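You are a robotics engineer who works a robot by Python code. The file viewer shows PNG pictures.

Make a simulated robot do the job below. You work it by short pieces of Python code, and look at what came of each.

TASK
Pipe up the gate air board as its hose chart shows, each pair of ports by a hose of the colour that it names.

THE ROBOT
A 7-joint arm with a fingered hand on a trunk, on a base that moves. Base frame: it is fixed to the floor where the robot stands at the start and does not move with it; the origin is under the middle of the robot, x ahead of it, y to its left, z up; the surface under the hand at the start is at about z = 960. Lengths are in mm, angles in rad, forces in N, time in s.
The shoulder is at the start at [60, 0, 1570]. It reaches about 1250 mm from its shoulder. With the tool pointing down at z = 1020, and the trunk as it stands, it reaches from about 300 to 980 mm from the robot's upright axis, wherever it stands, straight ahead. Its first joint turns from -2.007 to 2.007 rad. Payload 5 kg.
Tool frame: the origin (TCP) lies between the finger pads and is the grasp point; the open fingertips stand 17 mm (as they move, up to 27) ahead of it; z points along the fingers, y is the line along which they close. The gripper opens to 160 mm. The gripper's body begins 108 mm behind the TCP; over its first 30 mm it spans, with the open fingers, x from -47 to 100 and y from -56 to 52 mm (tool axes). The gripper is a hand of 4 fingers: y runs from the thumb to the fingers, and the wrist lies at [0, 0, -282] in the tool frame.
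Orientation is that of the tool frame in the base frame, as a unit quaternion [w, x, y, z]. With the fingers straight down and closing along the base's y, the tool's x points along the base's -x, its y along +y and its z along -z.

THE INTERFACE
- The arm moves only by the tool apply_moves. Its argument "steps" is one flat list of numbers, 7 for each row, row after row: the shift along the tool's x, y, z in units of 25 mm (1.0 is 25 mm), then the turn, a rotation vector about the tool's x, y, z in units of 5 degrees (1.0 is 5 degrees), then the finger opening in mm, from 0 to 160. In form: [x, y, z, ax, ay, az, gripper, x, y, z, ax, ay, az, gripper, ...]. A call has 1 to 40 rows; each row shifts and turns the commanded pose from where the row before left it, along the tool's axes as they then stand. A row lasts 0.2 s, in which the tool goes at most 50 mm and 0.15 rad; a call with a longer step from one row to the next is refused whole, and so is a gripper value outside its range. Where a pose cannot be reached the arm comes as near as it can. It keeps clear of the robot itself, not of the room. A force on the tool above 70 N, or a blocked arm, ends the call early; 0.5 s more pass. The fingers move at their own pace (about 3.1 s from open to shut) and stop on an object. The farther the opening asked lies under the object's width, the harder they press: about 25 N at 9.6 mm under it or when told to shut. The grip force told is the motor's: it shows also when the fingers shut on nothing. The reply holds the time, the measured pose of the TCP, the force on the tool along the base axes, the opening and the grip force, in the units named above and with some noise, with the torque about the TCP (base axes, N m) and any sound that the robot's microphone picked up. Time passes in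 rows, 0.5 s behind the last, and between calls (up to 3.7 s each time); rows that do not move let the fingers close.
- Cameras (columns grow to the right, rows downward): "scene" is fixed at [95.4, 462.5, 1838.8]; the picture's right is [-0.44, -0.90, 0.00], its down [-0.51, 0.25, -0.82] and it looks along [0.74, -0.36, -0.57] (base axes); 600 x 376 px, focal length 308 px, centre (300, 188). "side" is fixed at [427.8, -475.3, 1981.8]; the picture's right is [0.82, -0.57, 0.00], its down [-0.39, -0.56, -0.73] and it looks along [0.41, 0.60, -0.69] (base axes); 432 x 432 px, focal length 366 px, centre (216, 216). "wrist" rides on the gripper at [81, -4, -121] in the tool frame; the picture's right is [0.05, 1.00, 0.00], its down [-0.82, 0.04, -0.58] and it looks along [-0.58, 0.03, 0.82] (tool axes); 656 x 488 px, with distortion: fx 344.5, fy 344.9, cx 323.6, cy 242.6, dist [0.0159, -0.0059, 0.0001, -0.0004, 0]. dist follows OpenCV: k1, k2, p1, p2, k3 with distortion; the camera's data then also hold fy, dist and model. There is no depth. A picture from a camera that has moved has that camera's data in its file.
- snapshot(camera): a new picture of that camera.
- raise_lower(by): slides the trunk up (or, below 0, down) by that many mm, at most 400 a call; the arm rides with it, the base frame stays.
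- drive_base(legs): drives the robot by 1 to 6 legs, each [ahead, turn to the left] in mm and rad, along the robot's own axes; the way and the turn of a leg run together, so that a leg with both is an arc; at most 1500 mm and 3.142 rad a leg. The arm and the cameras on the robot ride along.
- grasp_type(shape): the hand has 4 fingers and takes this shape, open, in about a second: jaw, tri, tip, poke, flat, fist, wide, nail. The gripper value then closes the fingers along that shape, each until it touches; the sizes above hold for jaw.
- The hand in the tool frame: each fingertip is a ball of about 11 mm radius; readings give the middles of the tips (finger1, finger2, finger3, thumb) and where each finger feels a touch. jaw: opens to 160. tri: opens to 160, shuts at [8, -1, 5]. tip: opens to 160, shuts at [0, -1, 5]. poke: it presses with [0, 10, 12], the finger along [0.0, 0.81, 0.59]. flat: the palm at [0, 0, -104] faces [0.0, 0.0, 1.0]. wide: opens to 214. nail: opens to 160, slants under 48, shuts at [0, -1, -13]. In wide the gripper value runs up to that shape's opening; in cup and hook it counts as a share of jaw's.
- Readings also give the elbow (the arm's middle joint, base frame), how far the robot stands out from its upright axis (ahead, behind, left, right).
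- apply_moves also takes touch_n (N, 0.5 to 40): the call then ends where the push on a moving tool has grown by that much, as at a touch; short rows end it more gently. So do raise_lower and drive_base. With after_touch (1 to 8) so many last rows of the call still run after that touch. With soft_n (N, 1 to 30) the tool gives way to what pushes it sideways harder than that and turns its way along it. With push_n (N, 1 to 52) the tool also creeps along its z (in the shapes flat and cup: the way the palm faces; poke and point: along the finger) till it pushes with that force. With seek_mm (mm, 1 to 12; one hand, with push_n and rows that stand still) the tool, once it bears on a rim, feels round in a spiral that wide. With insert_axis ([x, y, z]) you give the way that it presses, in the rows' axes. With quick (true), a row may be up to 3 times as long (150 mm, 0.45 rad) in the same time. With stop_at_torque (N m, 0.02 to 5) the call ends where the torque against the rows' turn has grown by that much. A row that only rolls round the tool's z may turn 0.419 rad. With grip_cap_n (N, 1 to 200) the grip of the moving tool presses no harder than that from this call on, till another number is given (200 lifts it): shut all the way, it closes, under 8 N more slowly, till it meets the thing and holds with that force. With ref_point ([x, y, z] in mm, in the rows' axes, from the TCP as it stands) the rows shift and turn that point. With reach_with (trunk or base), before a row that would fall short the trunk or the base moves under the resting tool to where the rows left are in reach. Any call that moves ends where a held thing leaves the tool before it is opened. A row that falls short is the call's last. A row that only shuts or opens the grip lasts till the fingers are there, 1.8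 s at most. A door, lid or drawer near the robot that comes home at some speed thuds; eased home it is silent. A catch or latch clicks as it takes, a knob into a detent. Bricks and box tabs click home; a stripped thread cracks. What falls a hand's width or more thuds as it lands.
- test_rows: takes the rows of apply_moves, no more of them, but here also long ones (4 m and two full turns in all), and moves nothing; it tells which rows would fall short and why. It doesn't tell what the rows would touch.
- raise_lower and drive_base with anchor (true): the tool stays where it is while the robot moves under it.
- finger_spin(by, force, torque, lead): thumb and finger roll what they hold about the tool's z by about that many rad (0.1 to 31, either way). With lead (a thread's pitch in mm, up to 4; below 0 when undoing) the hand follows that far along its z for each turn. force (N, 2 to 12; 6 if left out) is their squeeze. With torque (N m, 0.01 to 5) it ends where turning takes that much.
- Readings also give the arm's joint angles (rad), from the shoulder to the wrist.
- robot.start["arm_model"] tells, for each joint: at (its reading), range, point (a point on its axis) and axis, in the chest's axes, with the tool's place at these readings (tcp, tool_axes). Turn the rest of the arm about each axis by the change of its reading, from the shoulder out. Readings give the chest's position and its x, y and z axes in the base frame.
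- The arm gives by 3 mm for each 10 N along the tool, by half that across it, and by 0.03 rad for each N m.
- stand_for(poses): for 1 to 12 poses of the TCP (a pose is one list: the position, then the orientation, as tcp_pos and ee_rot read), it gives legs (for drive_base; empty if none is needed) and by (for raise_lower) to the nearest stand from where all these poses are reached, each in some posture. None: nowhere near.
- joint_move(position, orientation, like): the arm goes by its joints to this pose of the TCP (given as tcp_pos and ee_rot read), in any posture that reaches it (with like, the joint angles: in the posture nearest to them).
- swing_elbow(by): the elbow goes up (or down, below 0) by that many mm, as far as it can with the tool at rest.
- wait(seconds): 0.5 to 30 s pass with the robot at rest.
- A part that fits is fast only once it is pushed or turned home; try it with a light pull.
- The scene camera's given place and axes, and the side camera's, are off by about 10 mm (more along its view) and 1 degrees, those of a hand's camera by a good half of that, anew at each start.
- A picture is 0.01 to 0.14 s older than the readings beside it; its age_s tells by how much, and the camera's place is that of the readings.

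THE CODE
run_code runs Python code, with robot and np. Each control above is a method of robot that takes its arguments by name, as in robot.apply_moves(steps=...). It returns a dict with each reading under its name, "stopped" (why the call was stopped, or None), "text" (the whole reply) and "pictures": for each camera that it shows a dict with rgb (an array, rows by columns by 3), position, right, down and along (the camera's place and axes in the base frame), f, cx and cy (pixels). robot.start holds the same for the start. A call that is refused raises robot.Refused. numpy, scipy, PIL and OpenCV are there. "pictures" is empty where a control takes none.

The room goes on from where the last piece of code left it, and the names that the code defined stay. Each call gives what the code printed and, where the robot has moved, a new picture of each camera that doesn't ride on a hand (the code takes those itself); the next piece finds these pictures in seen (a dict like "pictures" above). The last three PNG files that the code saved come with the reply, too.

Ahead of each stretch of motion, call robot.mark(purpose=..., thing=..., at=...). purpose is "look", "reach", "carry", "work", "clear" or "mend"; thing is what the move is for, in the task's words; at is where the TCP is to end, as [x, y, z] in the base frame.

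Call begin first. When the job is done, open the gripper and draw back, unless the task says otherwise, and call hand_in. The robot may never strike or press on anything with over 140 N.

Request:
begin()

```text
The code runs in /workdir/runs/start0.
time: 0.0
tcp_pos: [635.9, 52.4, 1544.1]
ee_rot: [0.0, -0.001, 1.0, 0.0]
ft_force: [0.1, -0.2, -0.7]
wrist_torque: [0.0, 0.02, 0.03]
width: 160.0
grasp_force: 0.1
shape: jaw
fingertips: [[29.5, 89.9, 6.2], [0.4, 89.5, 6.8], [-29.6, 89.9, 7.1], [0.4, -92.2, 4.2]]
joint angles: [-0.148, 0.258, -0.068, 1.89, 0.021, 0.995, -1.499]
elbow: [228.3, 23.1, 2042.5]
trunk travel left (down, up): [-925.0, 65.0]
robot x, y, heading: [-3.7, -0.8, 0.003]
stands out: [691.0, 310.0, 350.0, 350.0]
chest position: [0.4, 0.7, 1570.5]
chest axes: [[1.0, 0.0, -0.0001], [0.0, 1.0, -0.0001], [0.0001, 0.0001, 1.0]]
at 0 s; pictures: scene, side
```

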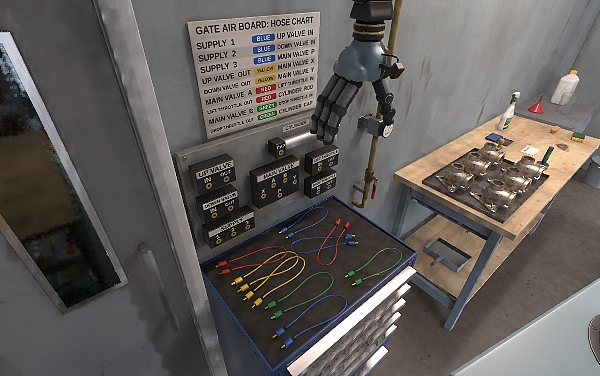

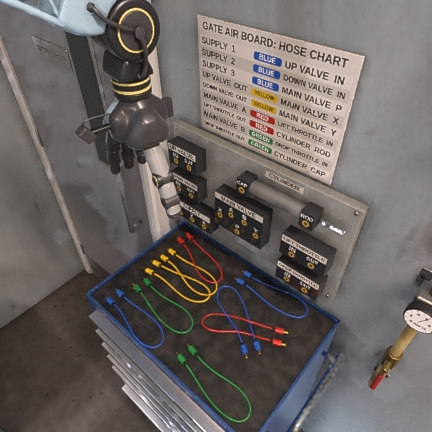

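```python
import numpy as np, cv2, json
from PIL import Image
print({k:(v if k not in('pictures',) else None) for k,v in robot.start.items()})
def info(p):
    return {k:(np.round(v,4).tolist() if isinstance(v,np.ndarray) and k!='rgb' else v) for k,v in p.items() if k!='rgb'}
for k,p in robot.start['pictures'].items(): print(k,info(p))
w=robot.snapshot(camera='wrist')
print(w.keys())
pw=w['pictures']['wrist']; print(info(pw))
Image.fromarray(pw['rgb']).save('w0.png')
for k,p in robot.start['pictures'].items():
    im=Image.fromarray(p['rgb']); im.resize((im.width*3,im.height*3),Image.LANCZOS).save(k+'0.png')
```

```text
{'stopped': None, 'text': 'time: 0.0\ntcp_pos: [635.9, 52.4, 1544.1]\nee_rot: [0.0, -0.001, 1.0, 0.0]\nft_force: [0.1, -0.2, -0.7]\nwrist_torque: [0.0, 0.02, 0.03]\nwidth: 160.0\ngrasp_force: 0.1\nshape: jaw\nfingertips: [[29.5, 89.9, 6.2], [0.4, 89.5, 6.8], [-29.6, 89.9, 7.1], [0.4, -92.2, 4.2]]\njoint angles: [-0.148, 0.258, -0.068, 1.89, 0.021, 0.995, -1.499]\nelbow: [228.3, 23.1, 2042.5]\ntrunk travel left (down, up): [-925.0, 65.0]\nrobot x, y, heading: [-3.7, -0.8, 0.003]\nstands out: [691.0, 310.0, 350.0, 350.0]\nchest position: [0.4, 0.7, 1570.5]\nchest axes: [[1.0, 0.0, -0.0001], [0.0, 1.0, -0.0001], [0.0001, 0.0001, 1.0]]', 'time': 0.0, 'tcp_pos': [635.9, 52.4, 1544.1], 'ee_rot': [0.0, -0.001, 1.0, 0.0], 'ft_force': [0.1, -0.2, -0.7], 'wrist_torque': [0.0, 0.02, 0.03], 'width': 160.0, 'grasp_force': 0.1, 'shape': 'jaw', 'fingertips': [[29.5, 89.9, 6.2], [0.4, 89.5, 6.8], [-29.6, 89.9, 7.1], [0.4, -92.2, 4.2]], 'joint angles': [-0.148, 0.258, -0.068, 1.89, 0.021, 0.995, -1.499], 'elbow': [228.3, 23.1, 2042.5], 'trunk travel left (down, up)': [-925.0, 65.0], 'robot x, y, heading': [-3.7, -0.8, 0.003], 'stands out': [691.0, 310.0, 350.0, 350.0], 'chest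 position': [0.4, 0.7, 1570.5], 'chest axes': [[1.0, 0.0, -0.0001], [0.0, 1.0, -0.0001], [0.0001, 0.0001, 1.0]], 'pictures': None, 'arm_model': {'at': [-0.14783, 0.25744, -0.06772, 1.89072, 0.02059, 0.99397, -1.49959], 'range': [[-1.95477, 1.95477], [-0.31416, 2.70526], [-2.56563, 2.56563], [0.03491, 2.56563], [-2.86234, 2.86234], [-2.00713, 2.00713], [-3.00197, 3.00197]], 'point': [[59.9, -0.2, -99.9], [59.9, -0.2, 0.1], [97.6, 5.4, 144.9], [227.3, 21.7, 471.9], [374.0, 33.1, 427.7], [636.0, 51.7, 256.8], [636.0, 51.7, 186.8]], 'axis': [[0.0001, 0.0001, -1.0], [-0.1472, 0.9891, 0.0001], [0.2518, 0.0374, 0.967], [-0.0822, 0.9965, -0.0171], [0.8362, 0.0596, -0.5452], [-0.071, 0.9975, 0.0001], [0.0001, 0.0002, -1.0]], 'slides': [False, False, False, False, False, False, False], 'tcp': [636.1, 51.8, -24.9], 'tool_axes': [[-1.0, 0.0002, -0.0001], [0.0002, 1.0, 0.0002], [0.0001, 0.0002, -1.0]]}}
scene {'position': [95.4, 462.5, 1838.8], 'right': [-0.4408, -0.8976, 0.0], 'down': [-0.5118, 0.2513, -0.8215], 'along': [0.7374, -0.3621, -0.5702], 'f': 308.5, 'cx': 300.0, 'cy': 188.0, 'age_s': 0.045}
wrist {'position': [555.7, 49.0, 1664.6], 'right': [-0.0522, 0.9987, -0.0005], 'down': [0.815, 0.0429, 0.5779], 'along': [0.5771, 0.0298, -0.8162], 'f': 344.5, 'cx': 323.6, 'cy': 242.6, 'fy': 344.9, 'dist': [0.0159, -0.0059, 0.0001, -0.0004, 0.0], 'model': 'radial', 'age_s': 0.05}
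side {'position': [427.8, -475.3, 1981.8], 'right': [0.8204, -0.5718, 0.0], 'down': [-0.3934, -0.5644, -0.7257], 'along': [0.415, 0.5954, -0.688], 'f': 366.3, 'cx': 216.0, 'cy': 216.0, 'age_s': 0.028}
dict_keys(['stopped', 'text', 'taken', 'pictures'])
{'position': [555.7, 49.0, 1664.6], 'right': [-0.0522, 0.9987, -0.0005], 'down': [0.815, 0.0429, 0.5779], 'along': [0.5771, 0.0298, -0.8162], 'f': 344.5, 'cx': 323.6, 'cy': 242.6, 'fy': 344.9, 'dist': [0.0159, -0.0059, 0.0001, -0.0004, 0.0], 'model': 'radial', 'age_s': 0.05}
at 0 s; pictures: scene0.png, wrist0.png, side0.png
```

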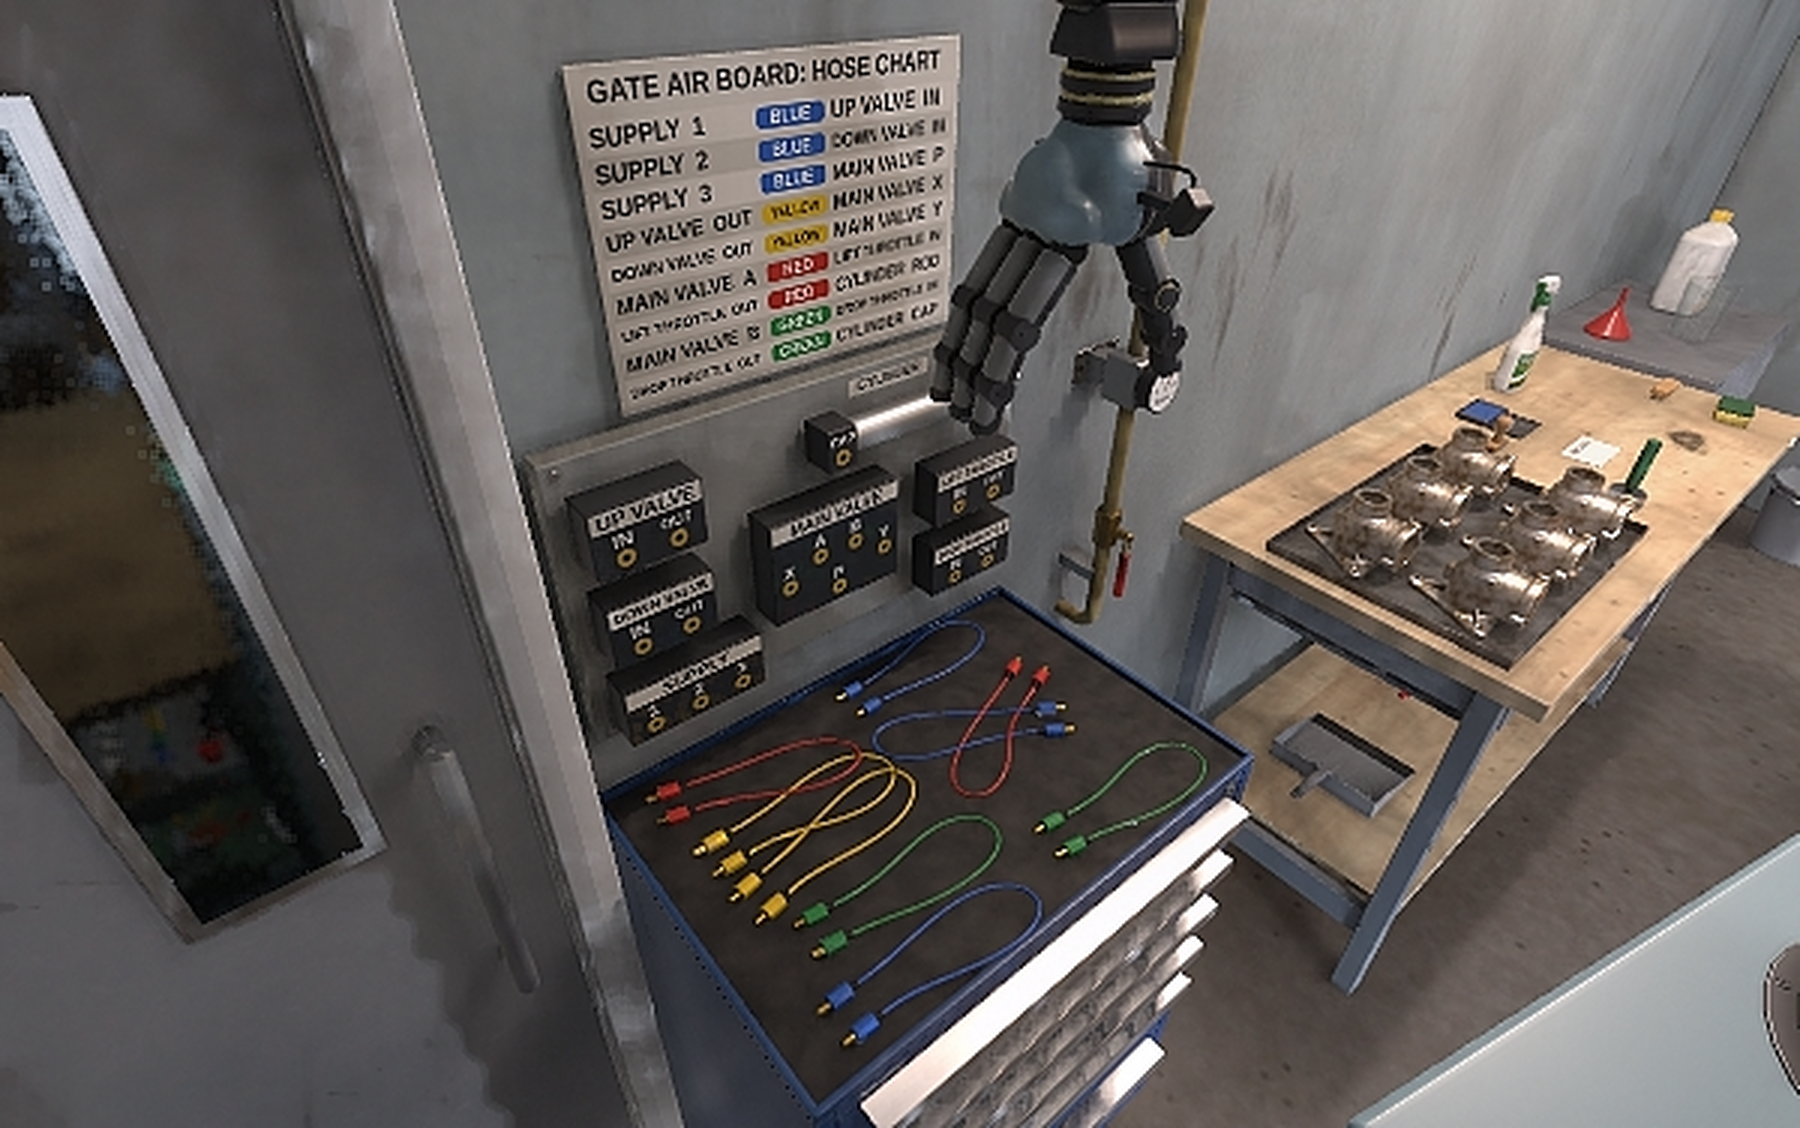

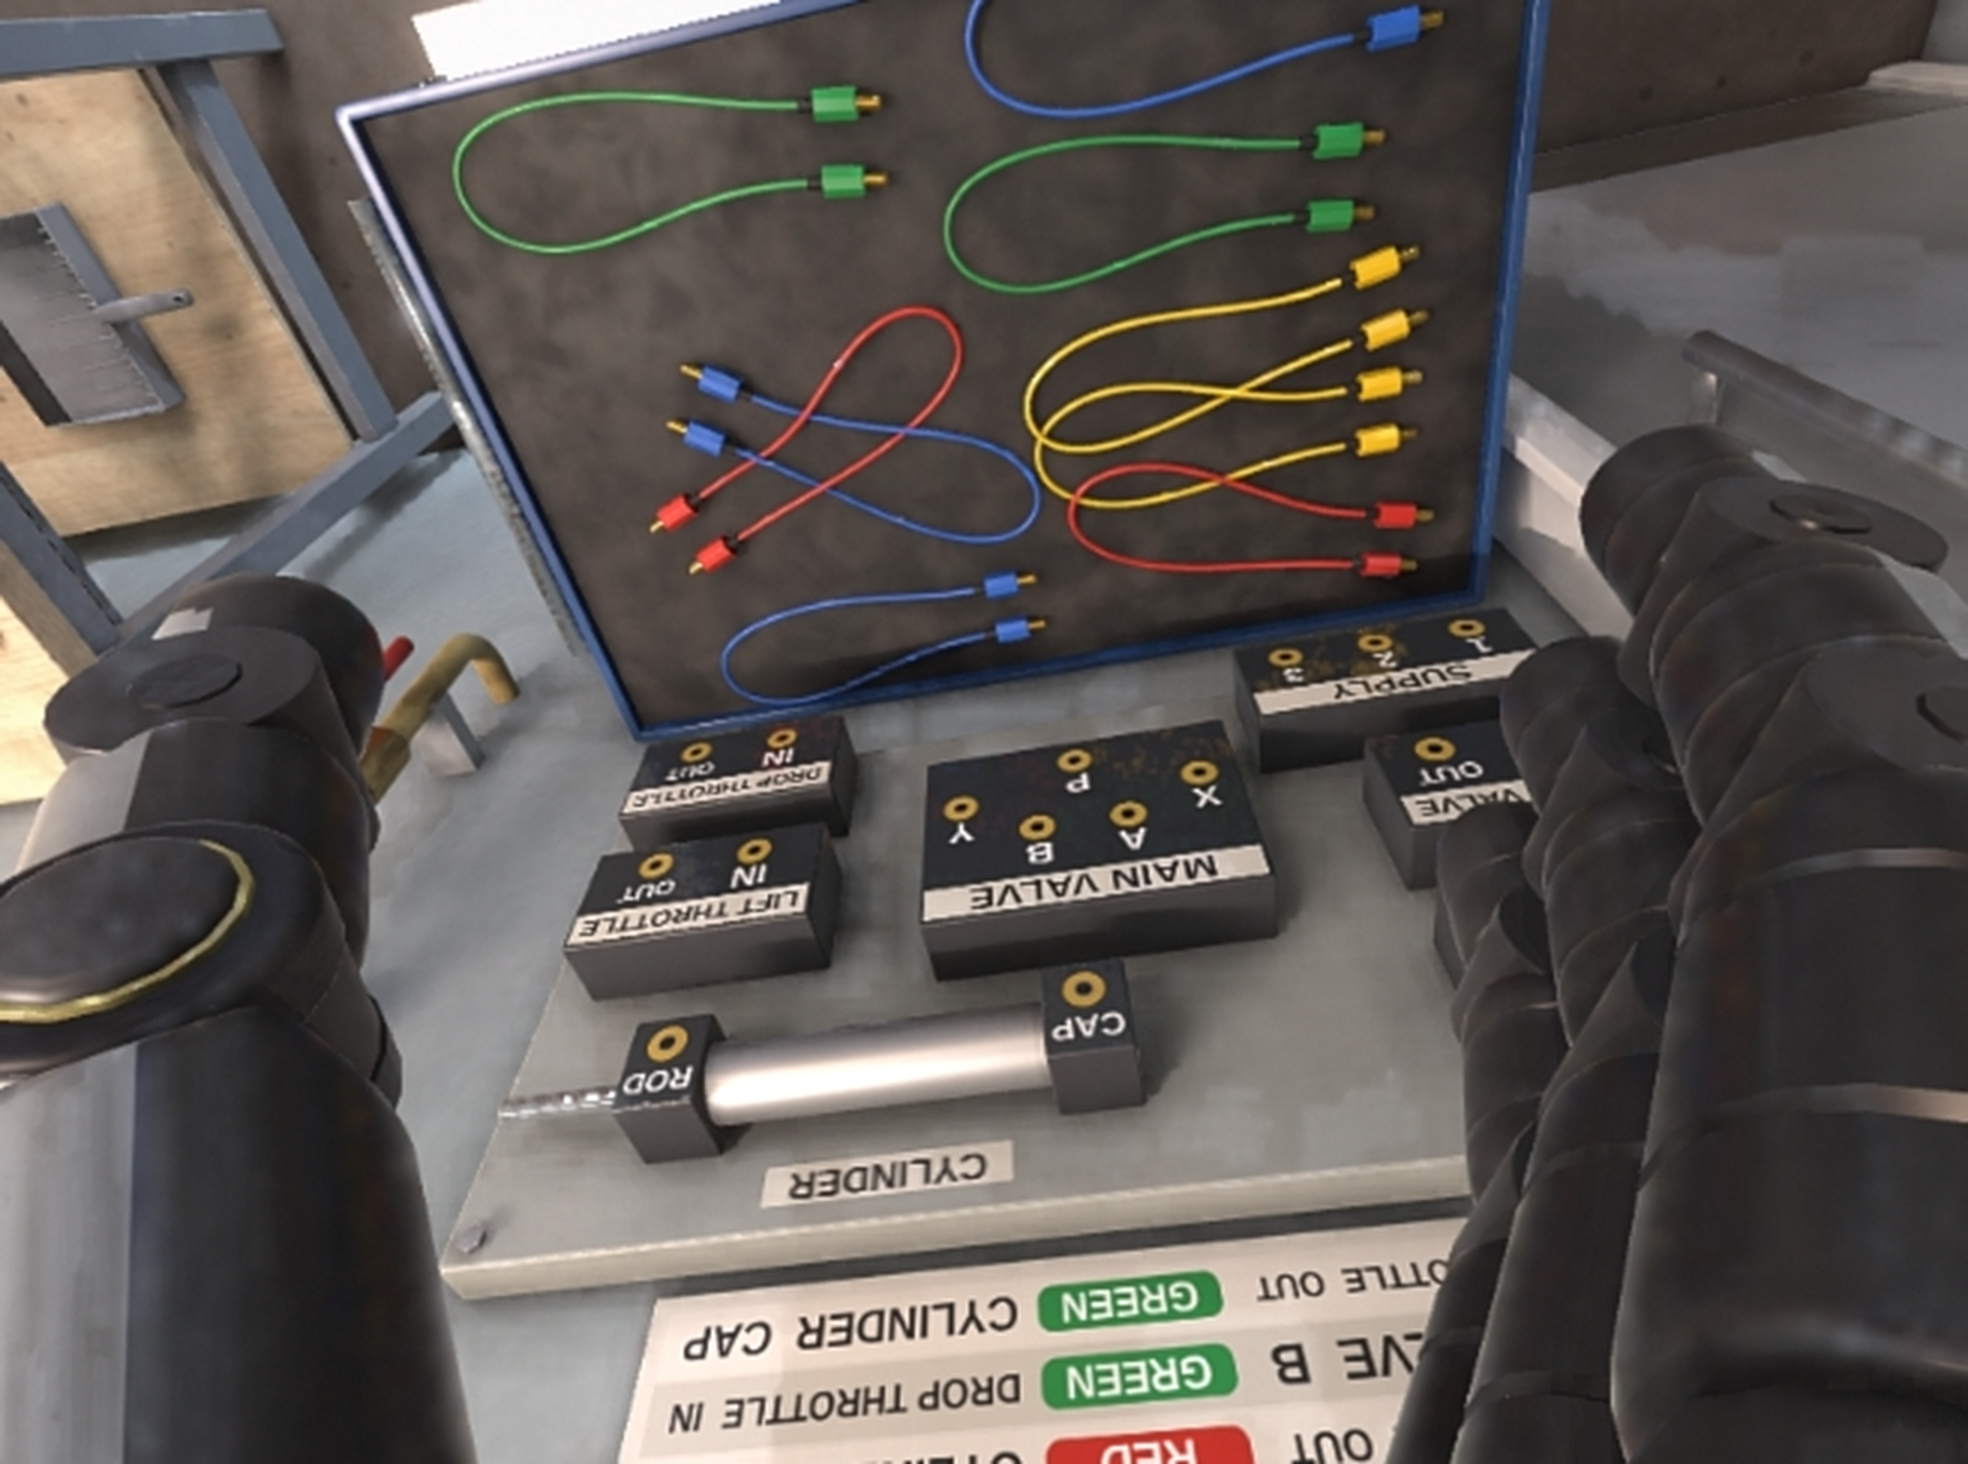

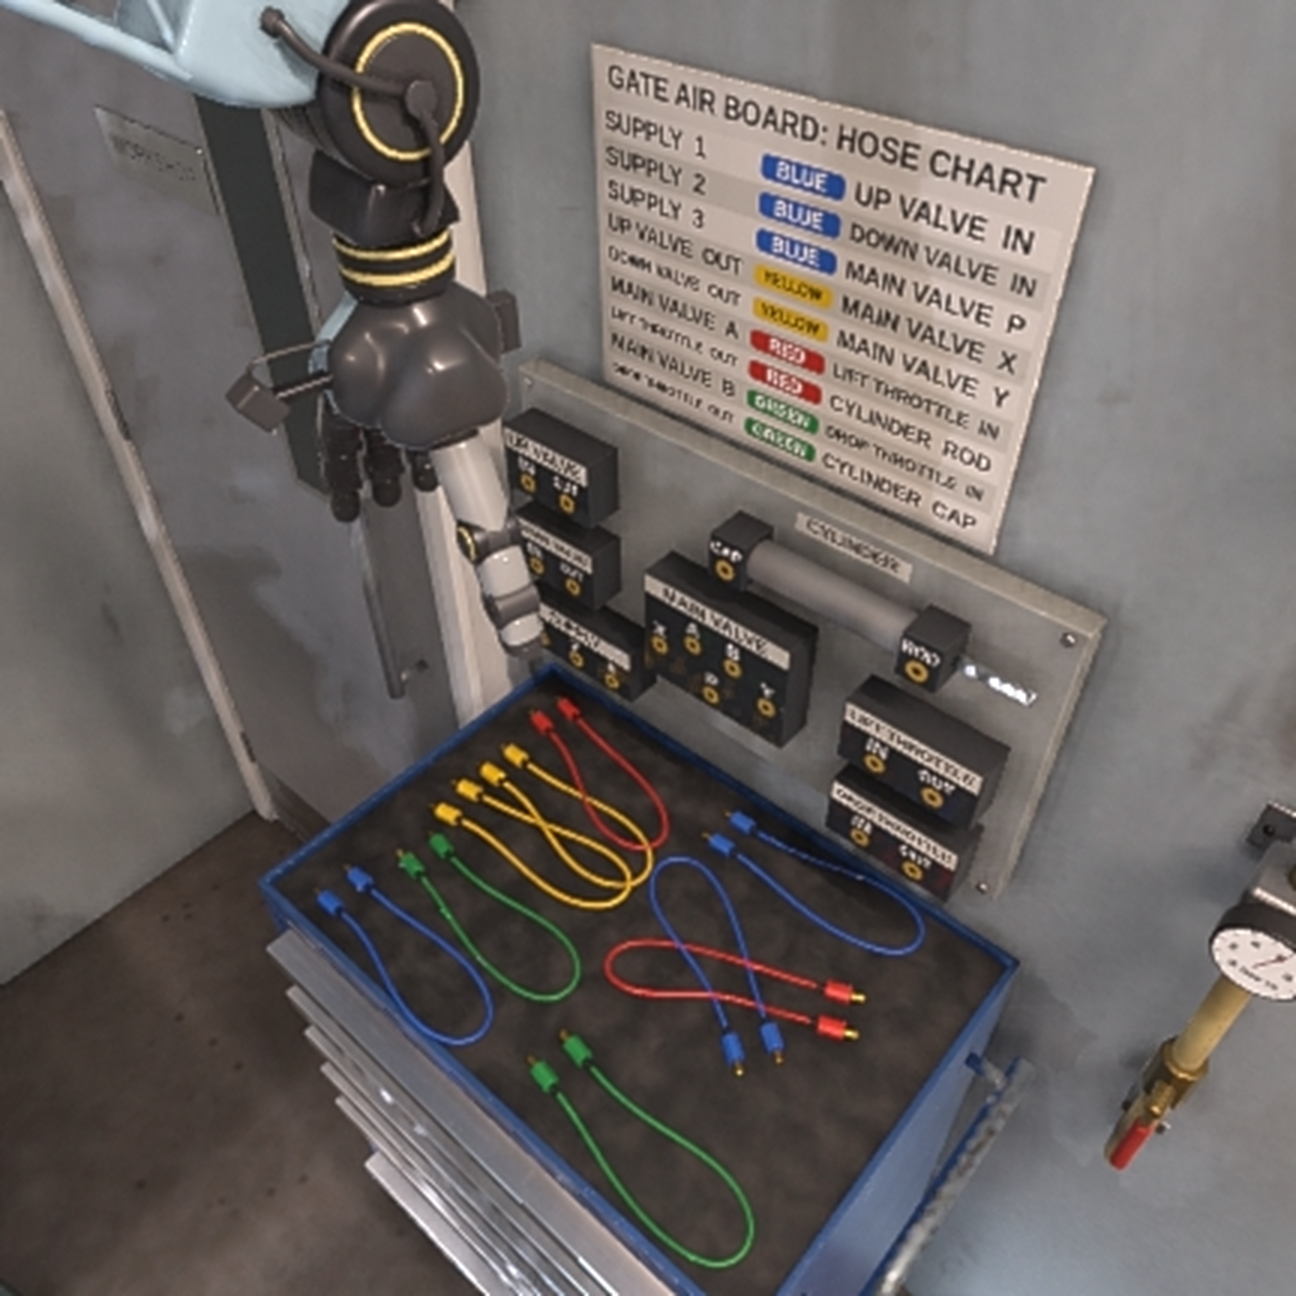

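```python
def snap(cam,n=1):
    ims=[];
    for i in range(n):
        p=robot.snapshot(camera=cam)['pictures'][cam]; ims.append(p['rgb'].astype(np.float32))
    p=dict(p); p['rgb']=np.clip(np.mean(ims,0)+.5,0,255).astype(np.uint8); return p
P0={c:snap(c,6) for c in ['scene','side','wrist']}
def crop(p,x0,y0,x1,y1,s,name,grid=True,gam=1.0):
    a=p['rgb'] if isinstance(p,dict) else p
    x0=max(0,int(x0));y0=max(0,int(y0));x1=min(a.shape[1],int(x1));y1=min(a.shape[0],int(y1))
    a=a[y0:y1,x0:x1]
    if gam!=1: a=(255*(a/255.)**gam).astype(np.uint8)
    im=cv2.resize(a,None,fx=s,fy=s,interpolation=cv2.INTER_CUBIC)
    if grid:
        st=10 if s>=6 else 20
        for x in range((x0+st-1)//st*st,x1,st):
            X=int((x-x0+.5)*s); cv2.line(im,(X,0),(X,8),(255,255,0),1); cv2.putText(im,str(x),(X-12,20),0,.4,(255,255,0),1)
        for y in range((y0+st-1)//st*st,y1,st):
            Y=int((y-y0+.5)*s); cv2.line(im,(0,Y),(8,Y),(255,255,0),1); cv2.putText(im,str(y),(10,Y+4),0,.4,(255,255,0),1)
    if name: Image.fromarray(im).save(name)
    return im
crop(P0['scene'],170,110,360,260,7,'a.png')
crop(P0['side'],160,120,360,310,6,'b.png')
crop(P0['wrist'],180,190,520,400,5,'c.png')
```

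```text
at 0 s; pictures: a.png, b.png, c.png
```

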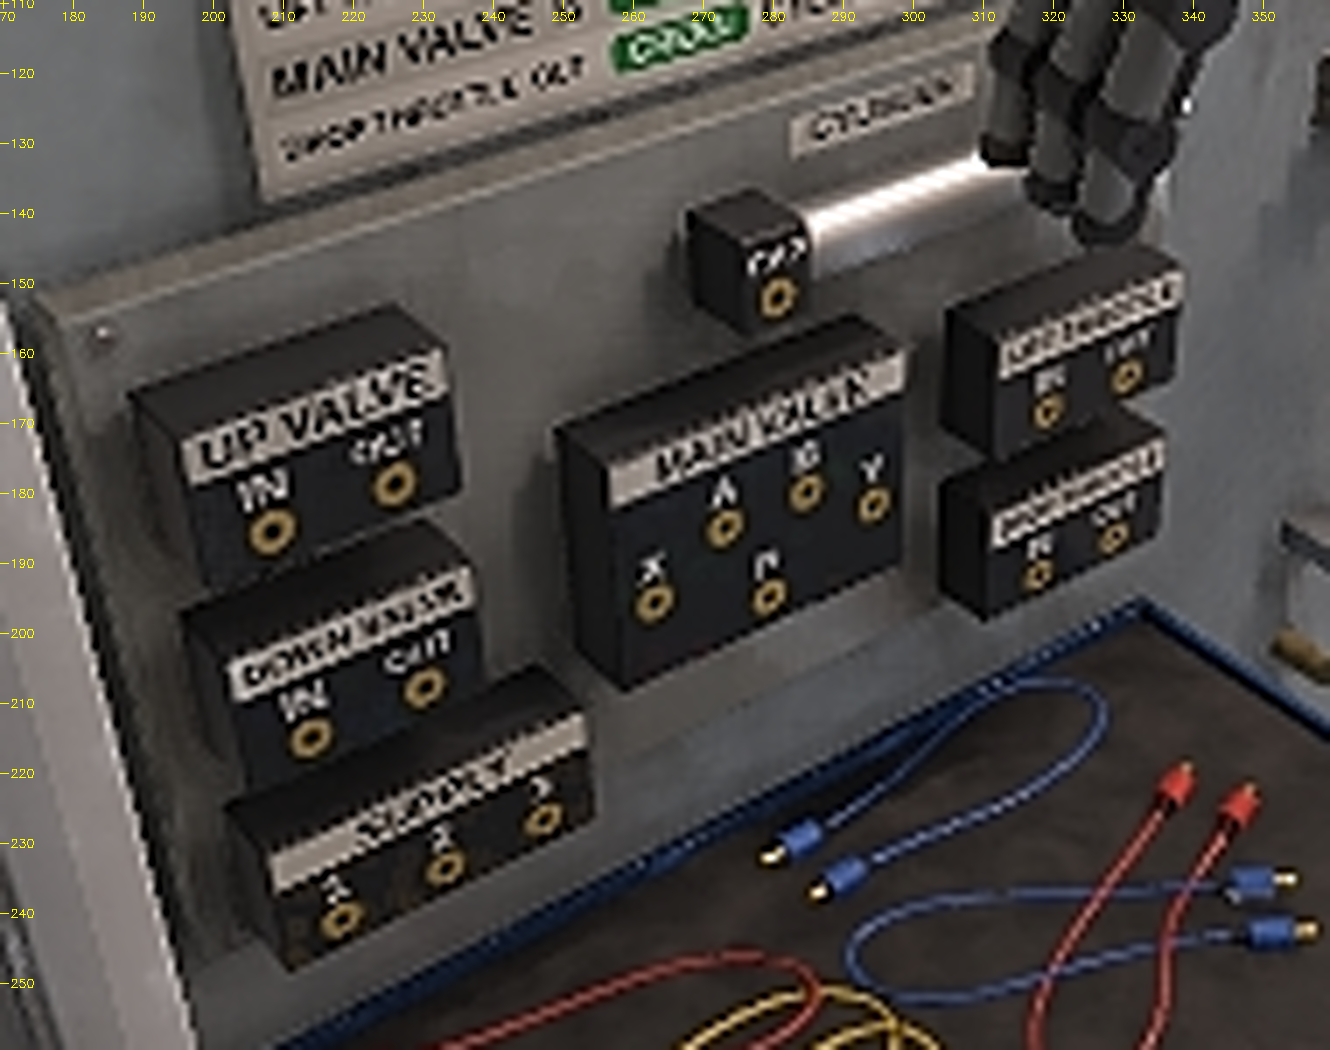

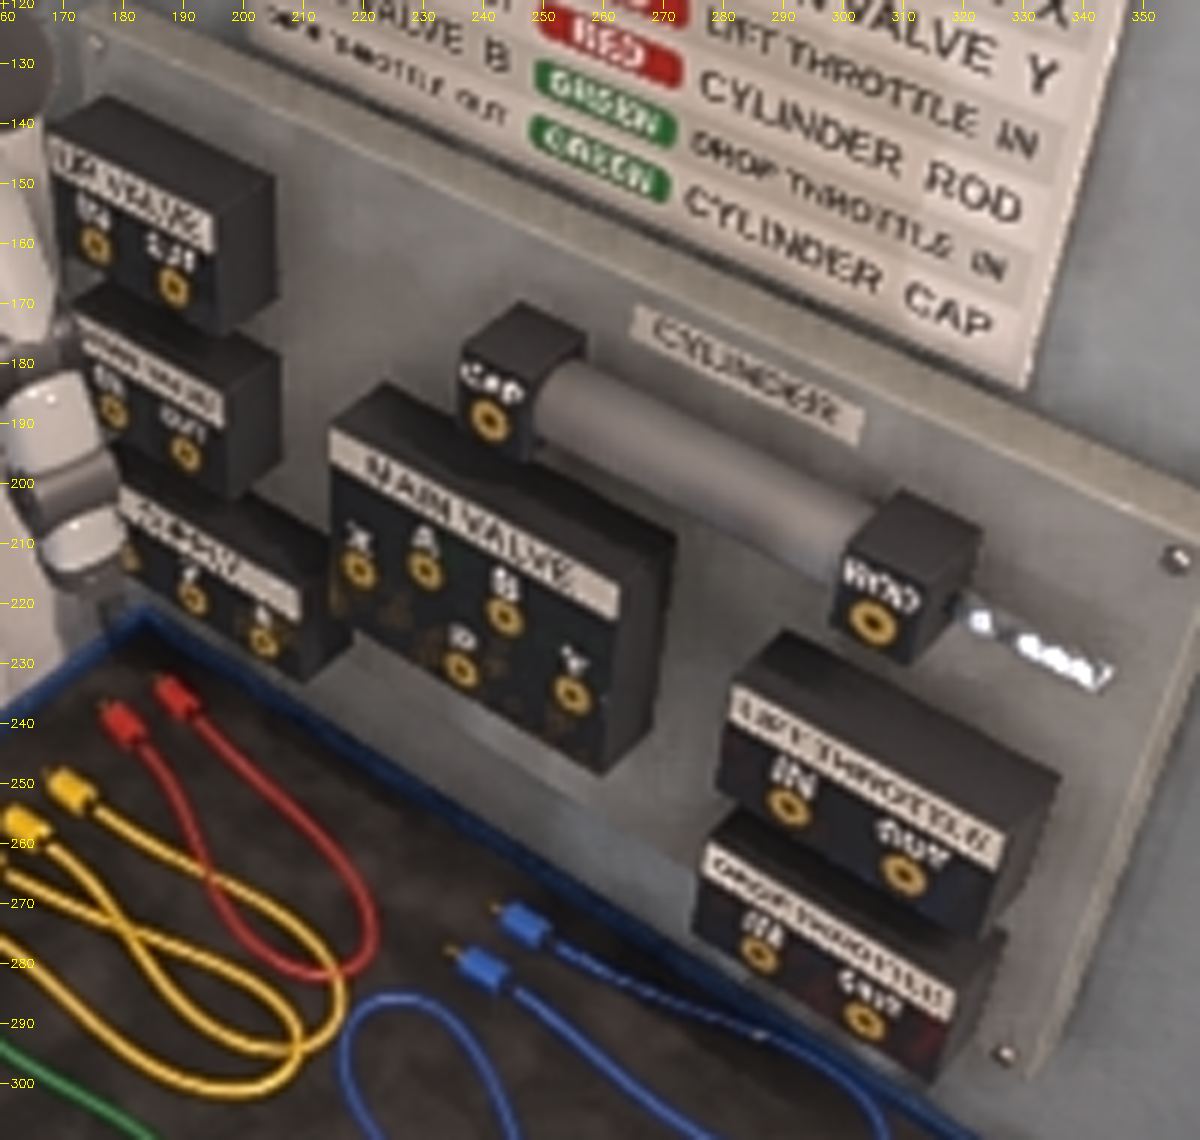

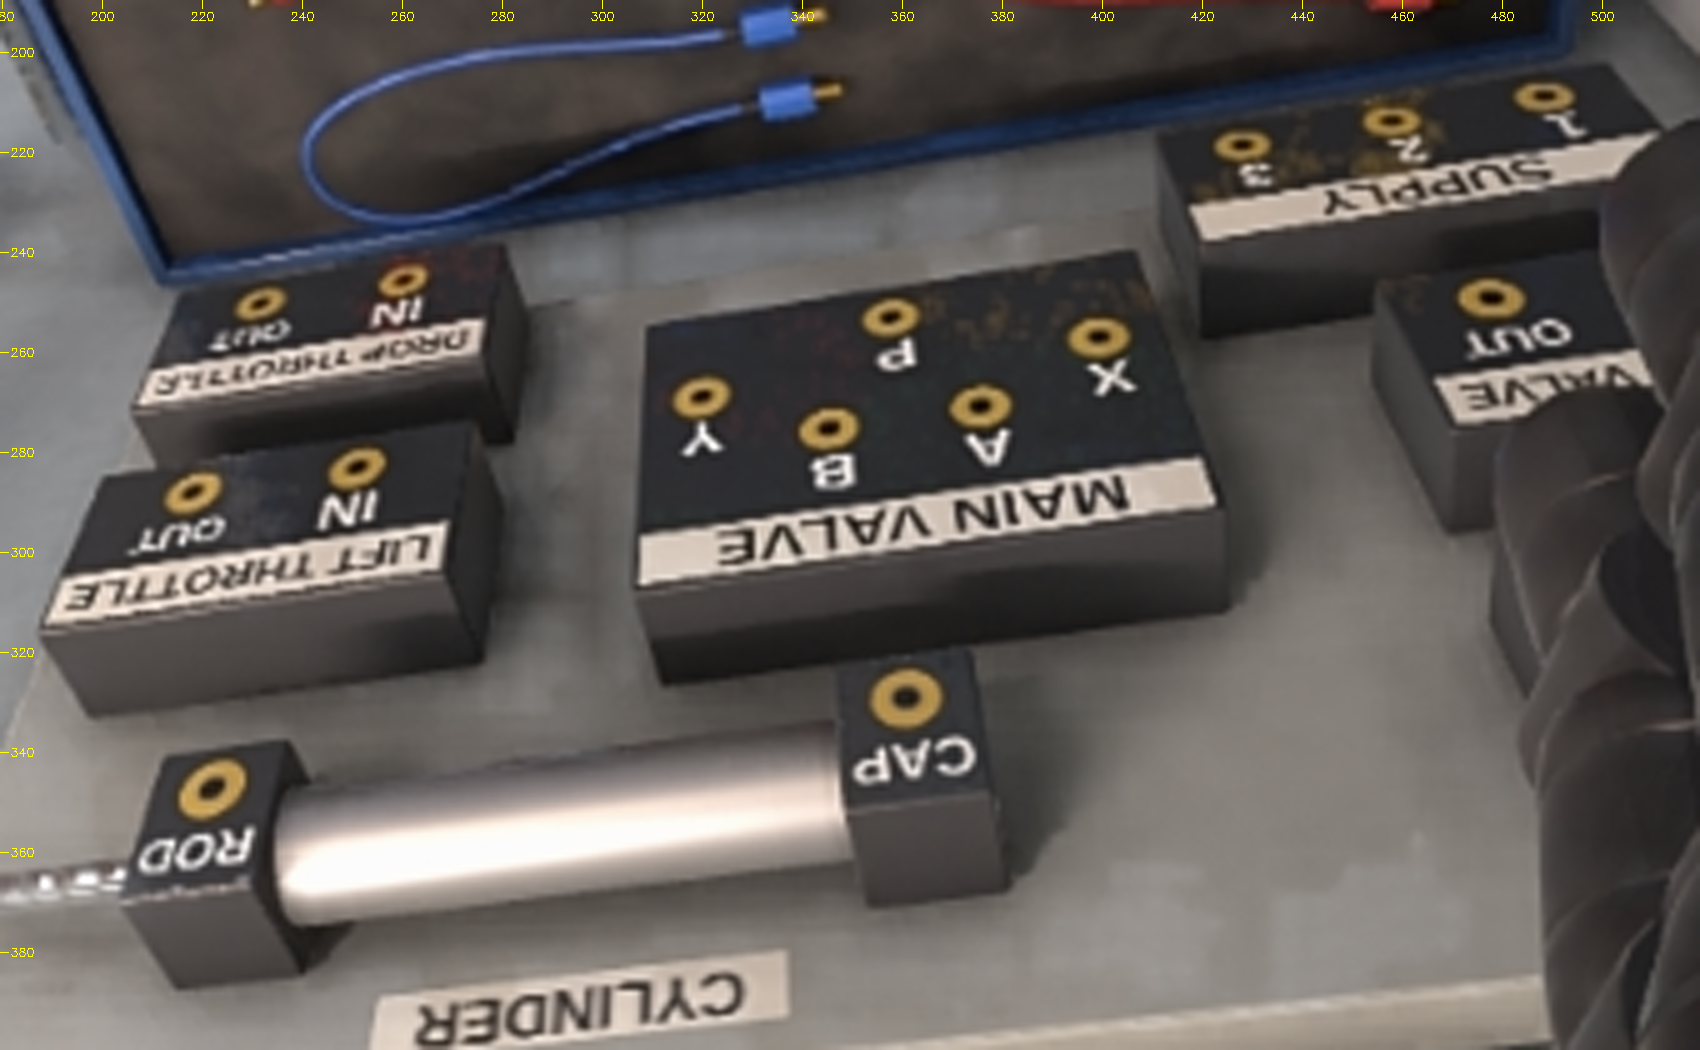

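```python
from scipy.optimize import least_squares
from scipy.spatial.transform import Rotation as Rot
from scipy import ndimage as ndi
def camR(p):
    R=np.array([p['right'],p['down'],p['along']],float).T
    u,s,vt=np.linalg.svd(R); return u@vt
def proj(p,X,R=None,C=None):
    X=np.atleast_2d(np.array(X,float))
    R=camR(p) if R is None else R; C=np.array(p['position']) if C is None else C
    q=(X-C)@R; x=q[:,0]/q[:,2]; y=q[:,1]/q[:,2]
    if 'dist' in p and p['dist'] is not None:
        k1,k2,p1,p2,k3=p['dist']; r2=x*x+y*y; d=1+k1*r2+k2*r2**2+k3*r2**3
        x,y=x*d+2*p1*x*y+p2*(r2+2*x*x), y*d+p1*(r2+2*y*y)+2*p2*x*y
    return np.c_[p['f']*x+p['cx'],p.get('fy',p['f'])*y+p['cy']]
def ray(p,uv,R=None):
    R=camR(p) if R is None else R
    if 'dist' in p and p['dist'] is not None:
        K=np.array([[p['f'],0,p['cx']],[0,p.get('fy',p['f']),p['cy']],[0,0,1]])
        x,y=cv2.undistortPoints(np.array([[uv]],float),K,np.array(p['dist']))[0,0]
    else: x,y=(uv[0]-p['cx'])/p['f'],(uv[1]-p['cy'])/p['f']
    d=R@np.array([x,y,1]); return d/np.linalg.norm(d)
def tri(obs):
    A=np.zeros((3,3));b=np.zeros(3)
    for C,d in obs:
        M=np.eye(3)-np.outer(d,d);A+=M;b+=M@C
    return np.linalg.solve(A,b)
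def ringc(p,uv,r):
    a=p['rgb'].astype(float); g=np.clip((a[...,0]+a[...,1])/2-a[...,2]-15,0,None)
    yy,xx=np.mgrid[:a.shape[0],:a.shape[1]]; u,v=uv
    for i in range(4):
        w=g*(np.hypot(xx-u,yy-v)<r); u=(w*xx).sum()/w.sum(); v=(w*yy).sum()/w.sum()
    return np.array([u,v])
sc=dict(UI=(272,531),UO=(394,484),DI=(311,738),DO=(425,688),S1=(341,919),S2=(446,867),S3=(542,818),X=(654,603),A=(723,527),B=(805,492),Y=(873,504),P=(769,596),CAP=(777,298),LI=(1048,411),LO=(1127,376),TI=(1038,574),TO=(1113,538))
sd=dict(UI=(96,245),UO=(174,288),DI=(114,411),DO=(186,454),S2=(193,599),S3=(263,640),X=(359,569),A=(425,569),B=(505,617),Y=(572,694),P=(461,670),CAP=(489,420),ROD=(873,623),LI=(789,807),LO=(905,875),TI=(759,954),TO=(865,1021))
wr=dict(DO=(1491,298),S1=(1544,97),S2=(1392,121),S3=(1242,146),X=(1099,337),A=(981,406),B=(829,429),Y=(702,398),P=(891,317),CAP=(906,698),ROD=(212,789),LI=(357,468),LO=(192,494),TI=(403,280),TO=(261,303))
OB={'scene':{},'side':{},'wrist':{}}
for c,d,(x0,y0,s),r in [('scene',sc,(170,110,7),4.5),('side',sd,(160,120,6),5),('wrist',wr,(180,190,5),8.5)]:
    for k,(u,v) in d.items():
        uv=np.array([x0+u/s-.5,y0+v/s-.5]); q=ringc(P0[c],uv,r); OB[c][k]=q if np.linalg.norm(q-uv)<.6 else uv
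PN=['UI','UO','DI','DO','S1','S2','S3','X','A','B','Y','P','CAP','ROD','LI','LO','TI','TO']
for k in PN:
    o=[(np.array(P0[c]['position']),ray(P0[c],OB[c][k])) for c in OB if k in OB[c]]
    X=tri(o); print(k,X.round(1),[(proj(P0[c],X)[0]-OB[c][k]).round(1).tolist() for c in OB if k in OB[c]])
crop(P0['scene'],205,195,415,360,7,'a.png')
crop(P0['side'],80,220,310,430,6,'b.png')
crop(P0['wrist'],130,0,500,240,5,'c.png')
```

```text
UI [ 868.6  372.9 1331.4] [[1.5, 2.2], [0.6, -2.4]]
UO [ 881.6  318.1 1331.5] [[1.4, 2.0], [0.6, -2.3]]
DI [ 870.8  373.9 1219.1] [[1.5, 2.0], [0.7, -2.3]]
DO [ 880.5  318.  1218. ] [[2.1, 2.8], [0.0, -1.2], [1.4, 4.5]]
S1 [ 864.8  374.7 1112.9] [[2.3, 2.2], [2.9, 4.9]]
S2 [ 880.1  320.3 1107.8] [[2.3, 2.8], [-0.2, -1.2], [0.8, 4.6]]
S3 [ 894.   267.3 1108.3] [[2.0, 2.4], [-0.3, -0.8], [0.9, 4.5]]
X [ 908.9  196.6 1209.5] [[1.9, 2.4], [0.1, -1.1], [1.2, 4.1]]
A [ 919.7  154.9 1235. ] [[1.6, 2.2], [-0.0, -0.9], [1.0, 4.1]]
B [ 931.3  106.  1235.4] [[1.6, 2.1], [-0.0, -1.0], [0.9, 4.0]]
Y [ 941.2   63.9 1210.2] [[1.6, 2.0], [-0.0, -0.9], [0.9, 3.8]]
P [ 925.4  130.3 1181.5] [[1.7, 2.1], [-0.1, -0.9], [0.8, 4.0]]
CAP [ 926.3  120.2 1351.8] [[1.4, 2.3], [0.1, -1.1], [0.8, 4.4]]
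ROD [ 973.3  -75.  1347.9] [[-0.2, 0.6], [0.2, 1.1]]
LI [ 970.1  -54.7 1220.7] [[1.2, 1.6], [-0.2, -0.7], [0.6, 3.5]]
LO [ 984.1 -112.6 1220.9] [[1.1, 1.4], [-0.2, -0.5], [0.6, 3.5]]
TI [ 971.5  -54.9 1109.5] [[1.5, 1.6], [-0.3, -0.6], [0.9, 3.7]]
TO [ 985.1 -112.8 1109.8] [[1.4, 1.4], [-0.3, -0.5], [0.9, 3.4]]
at 0 s; pictures: a.png, b.png, c.png
```

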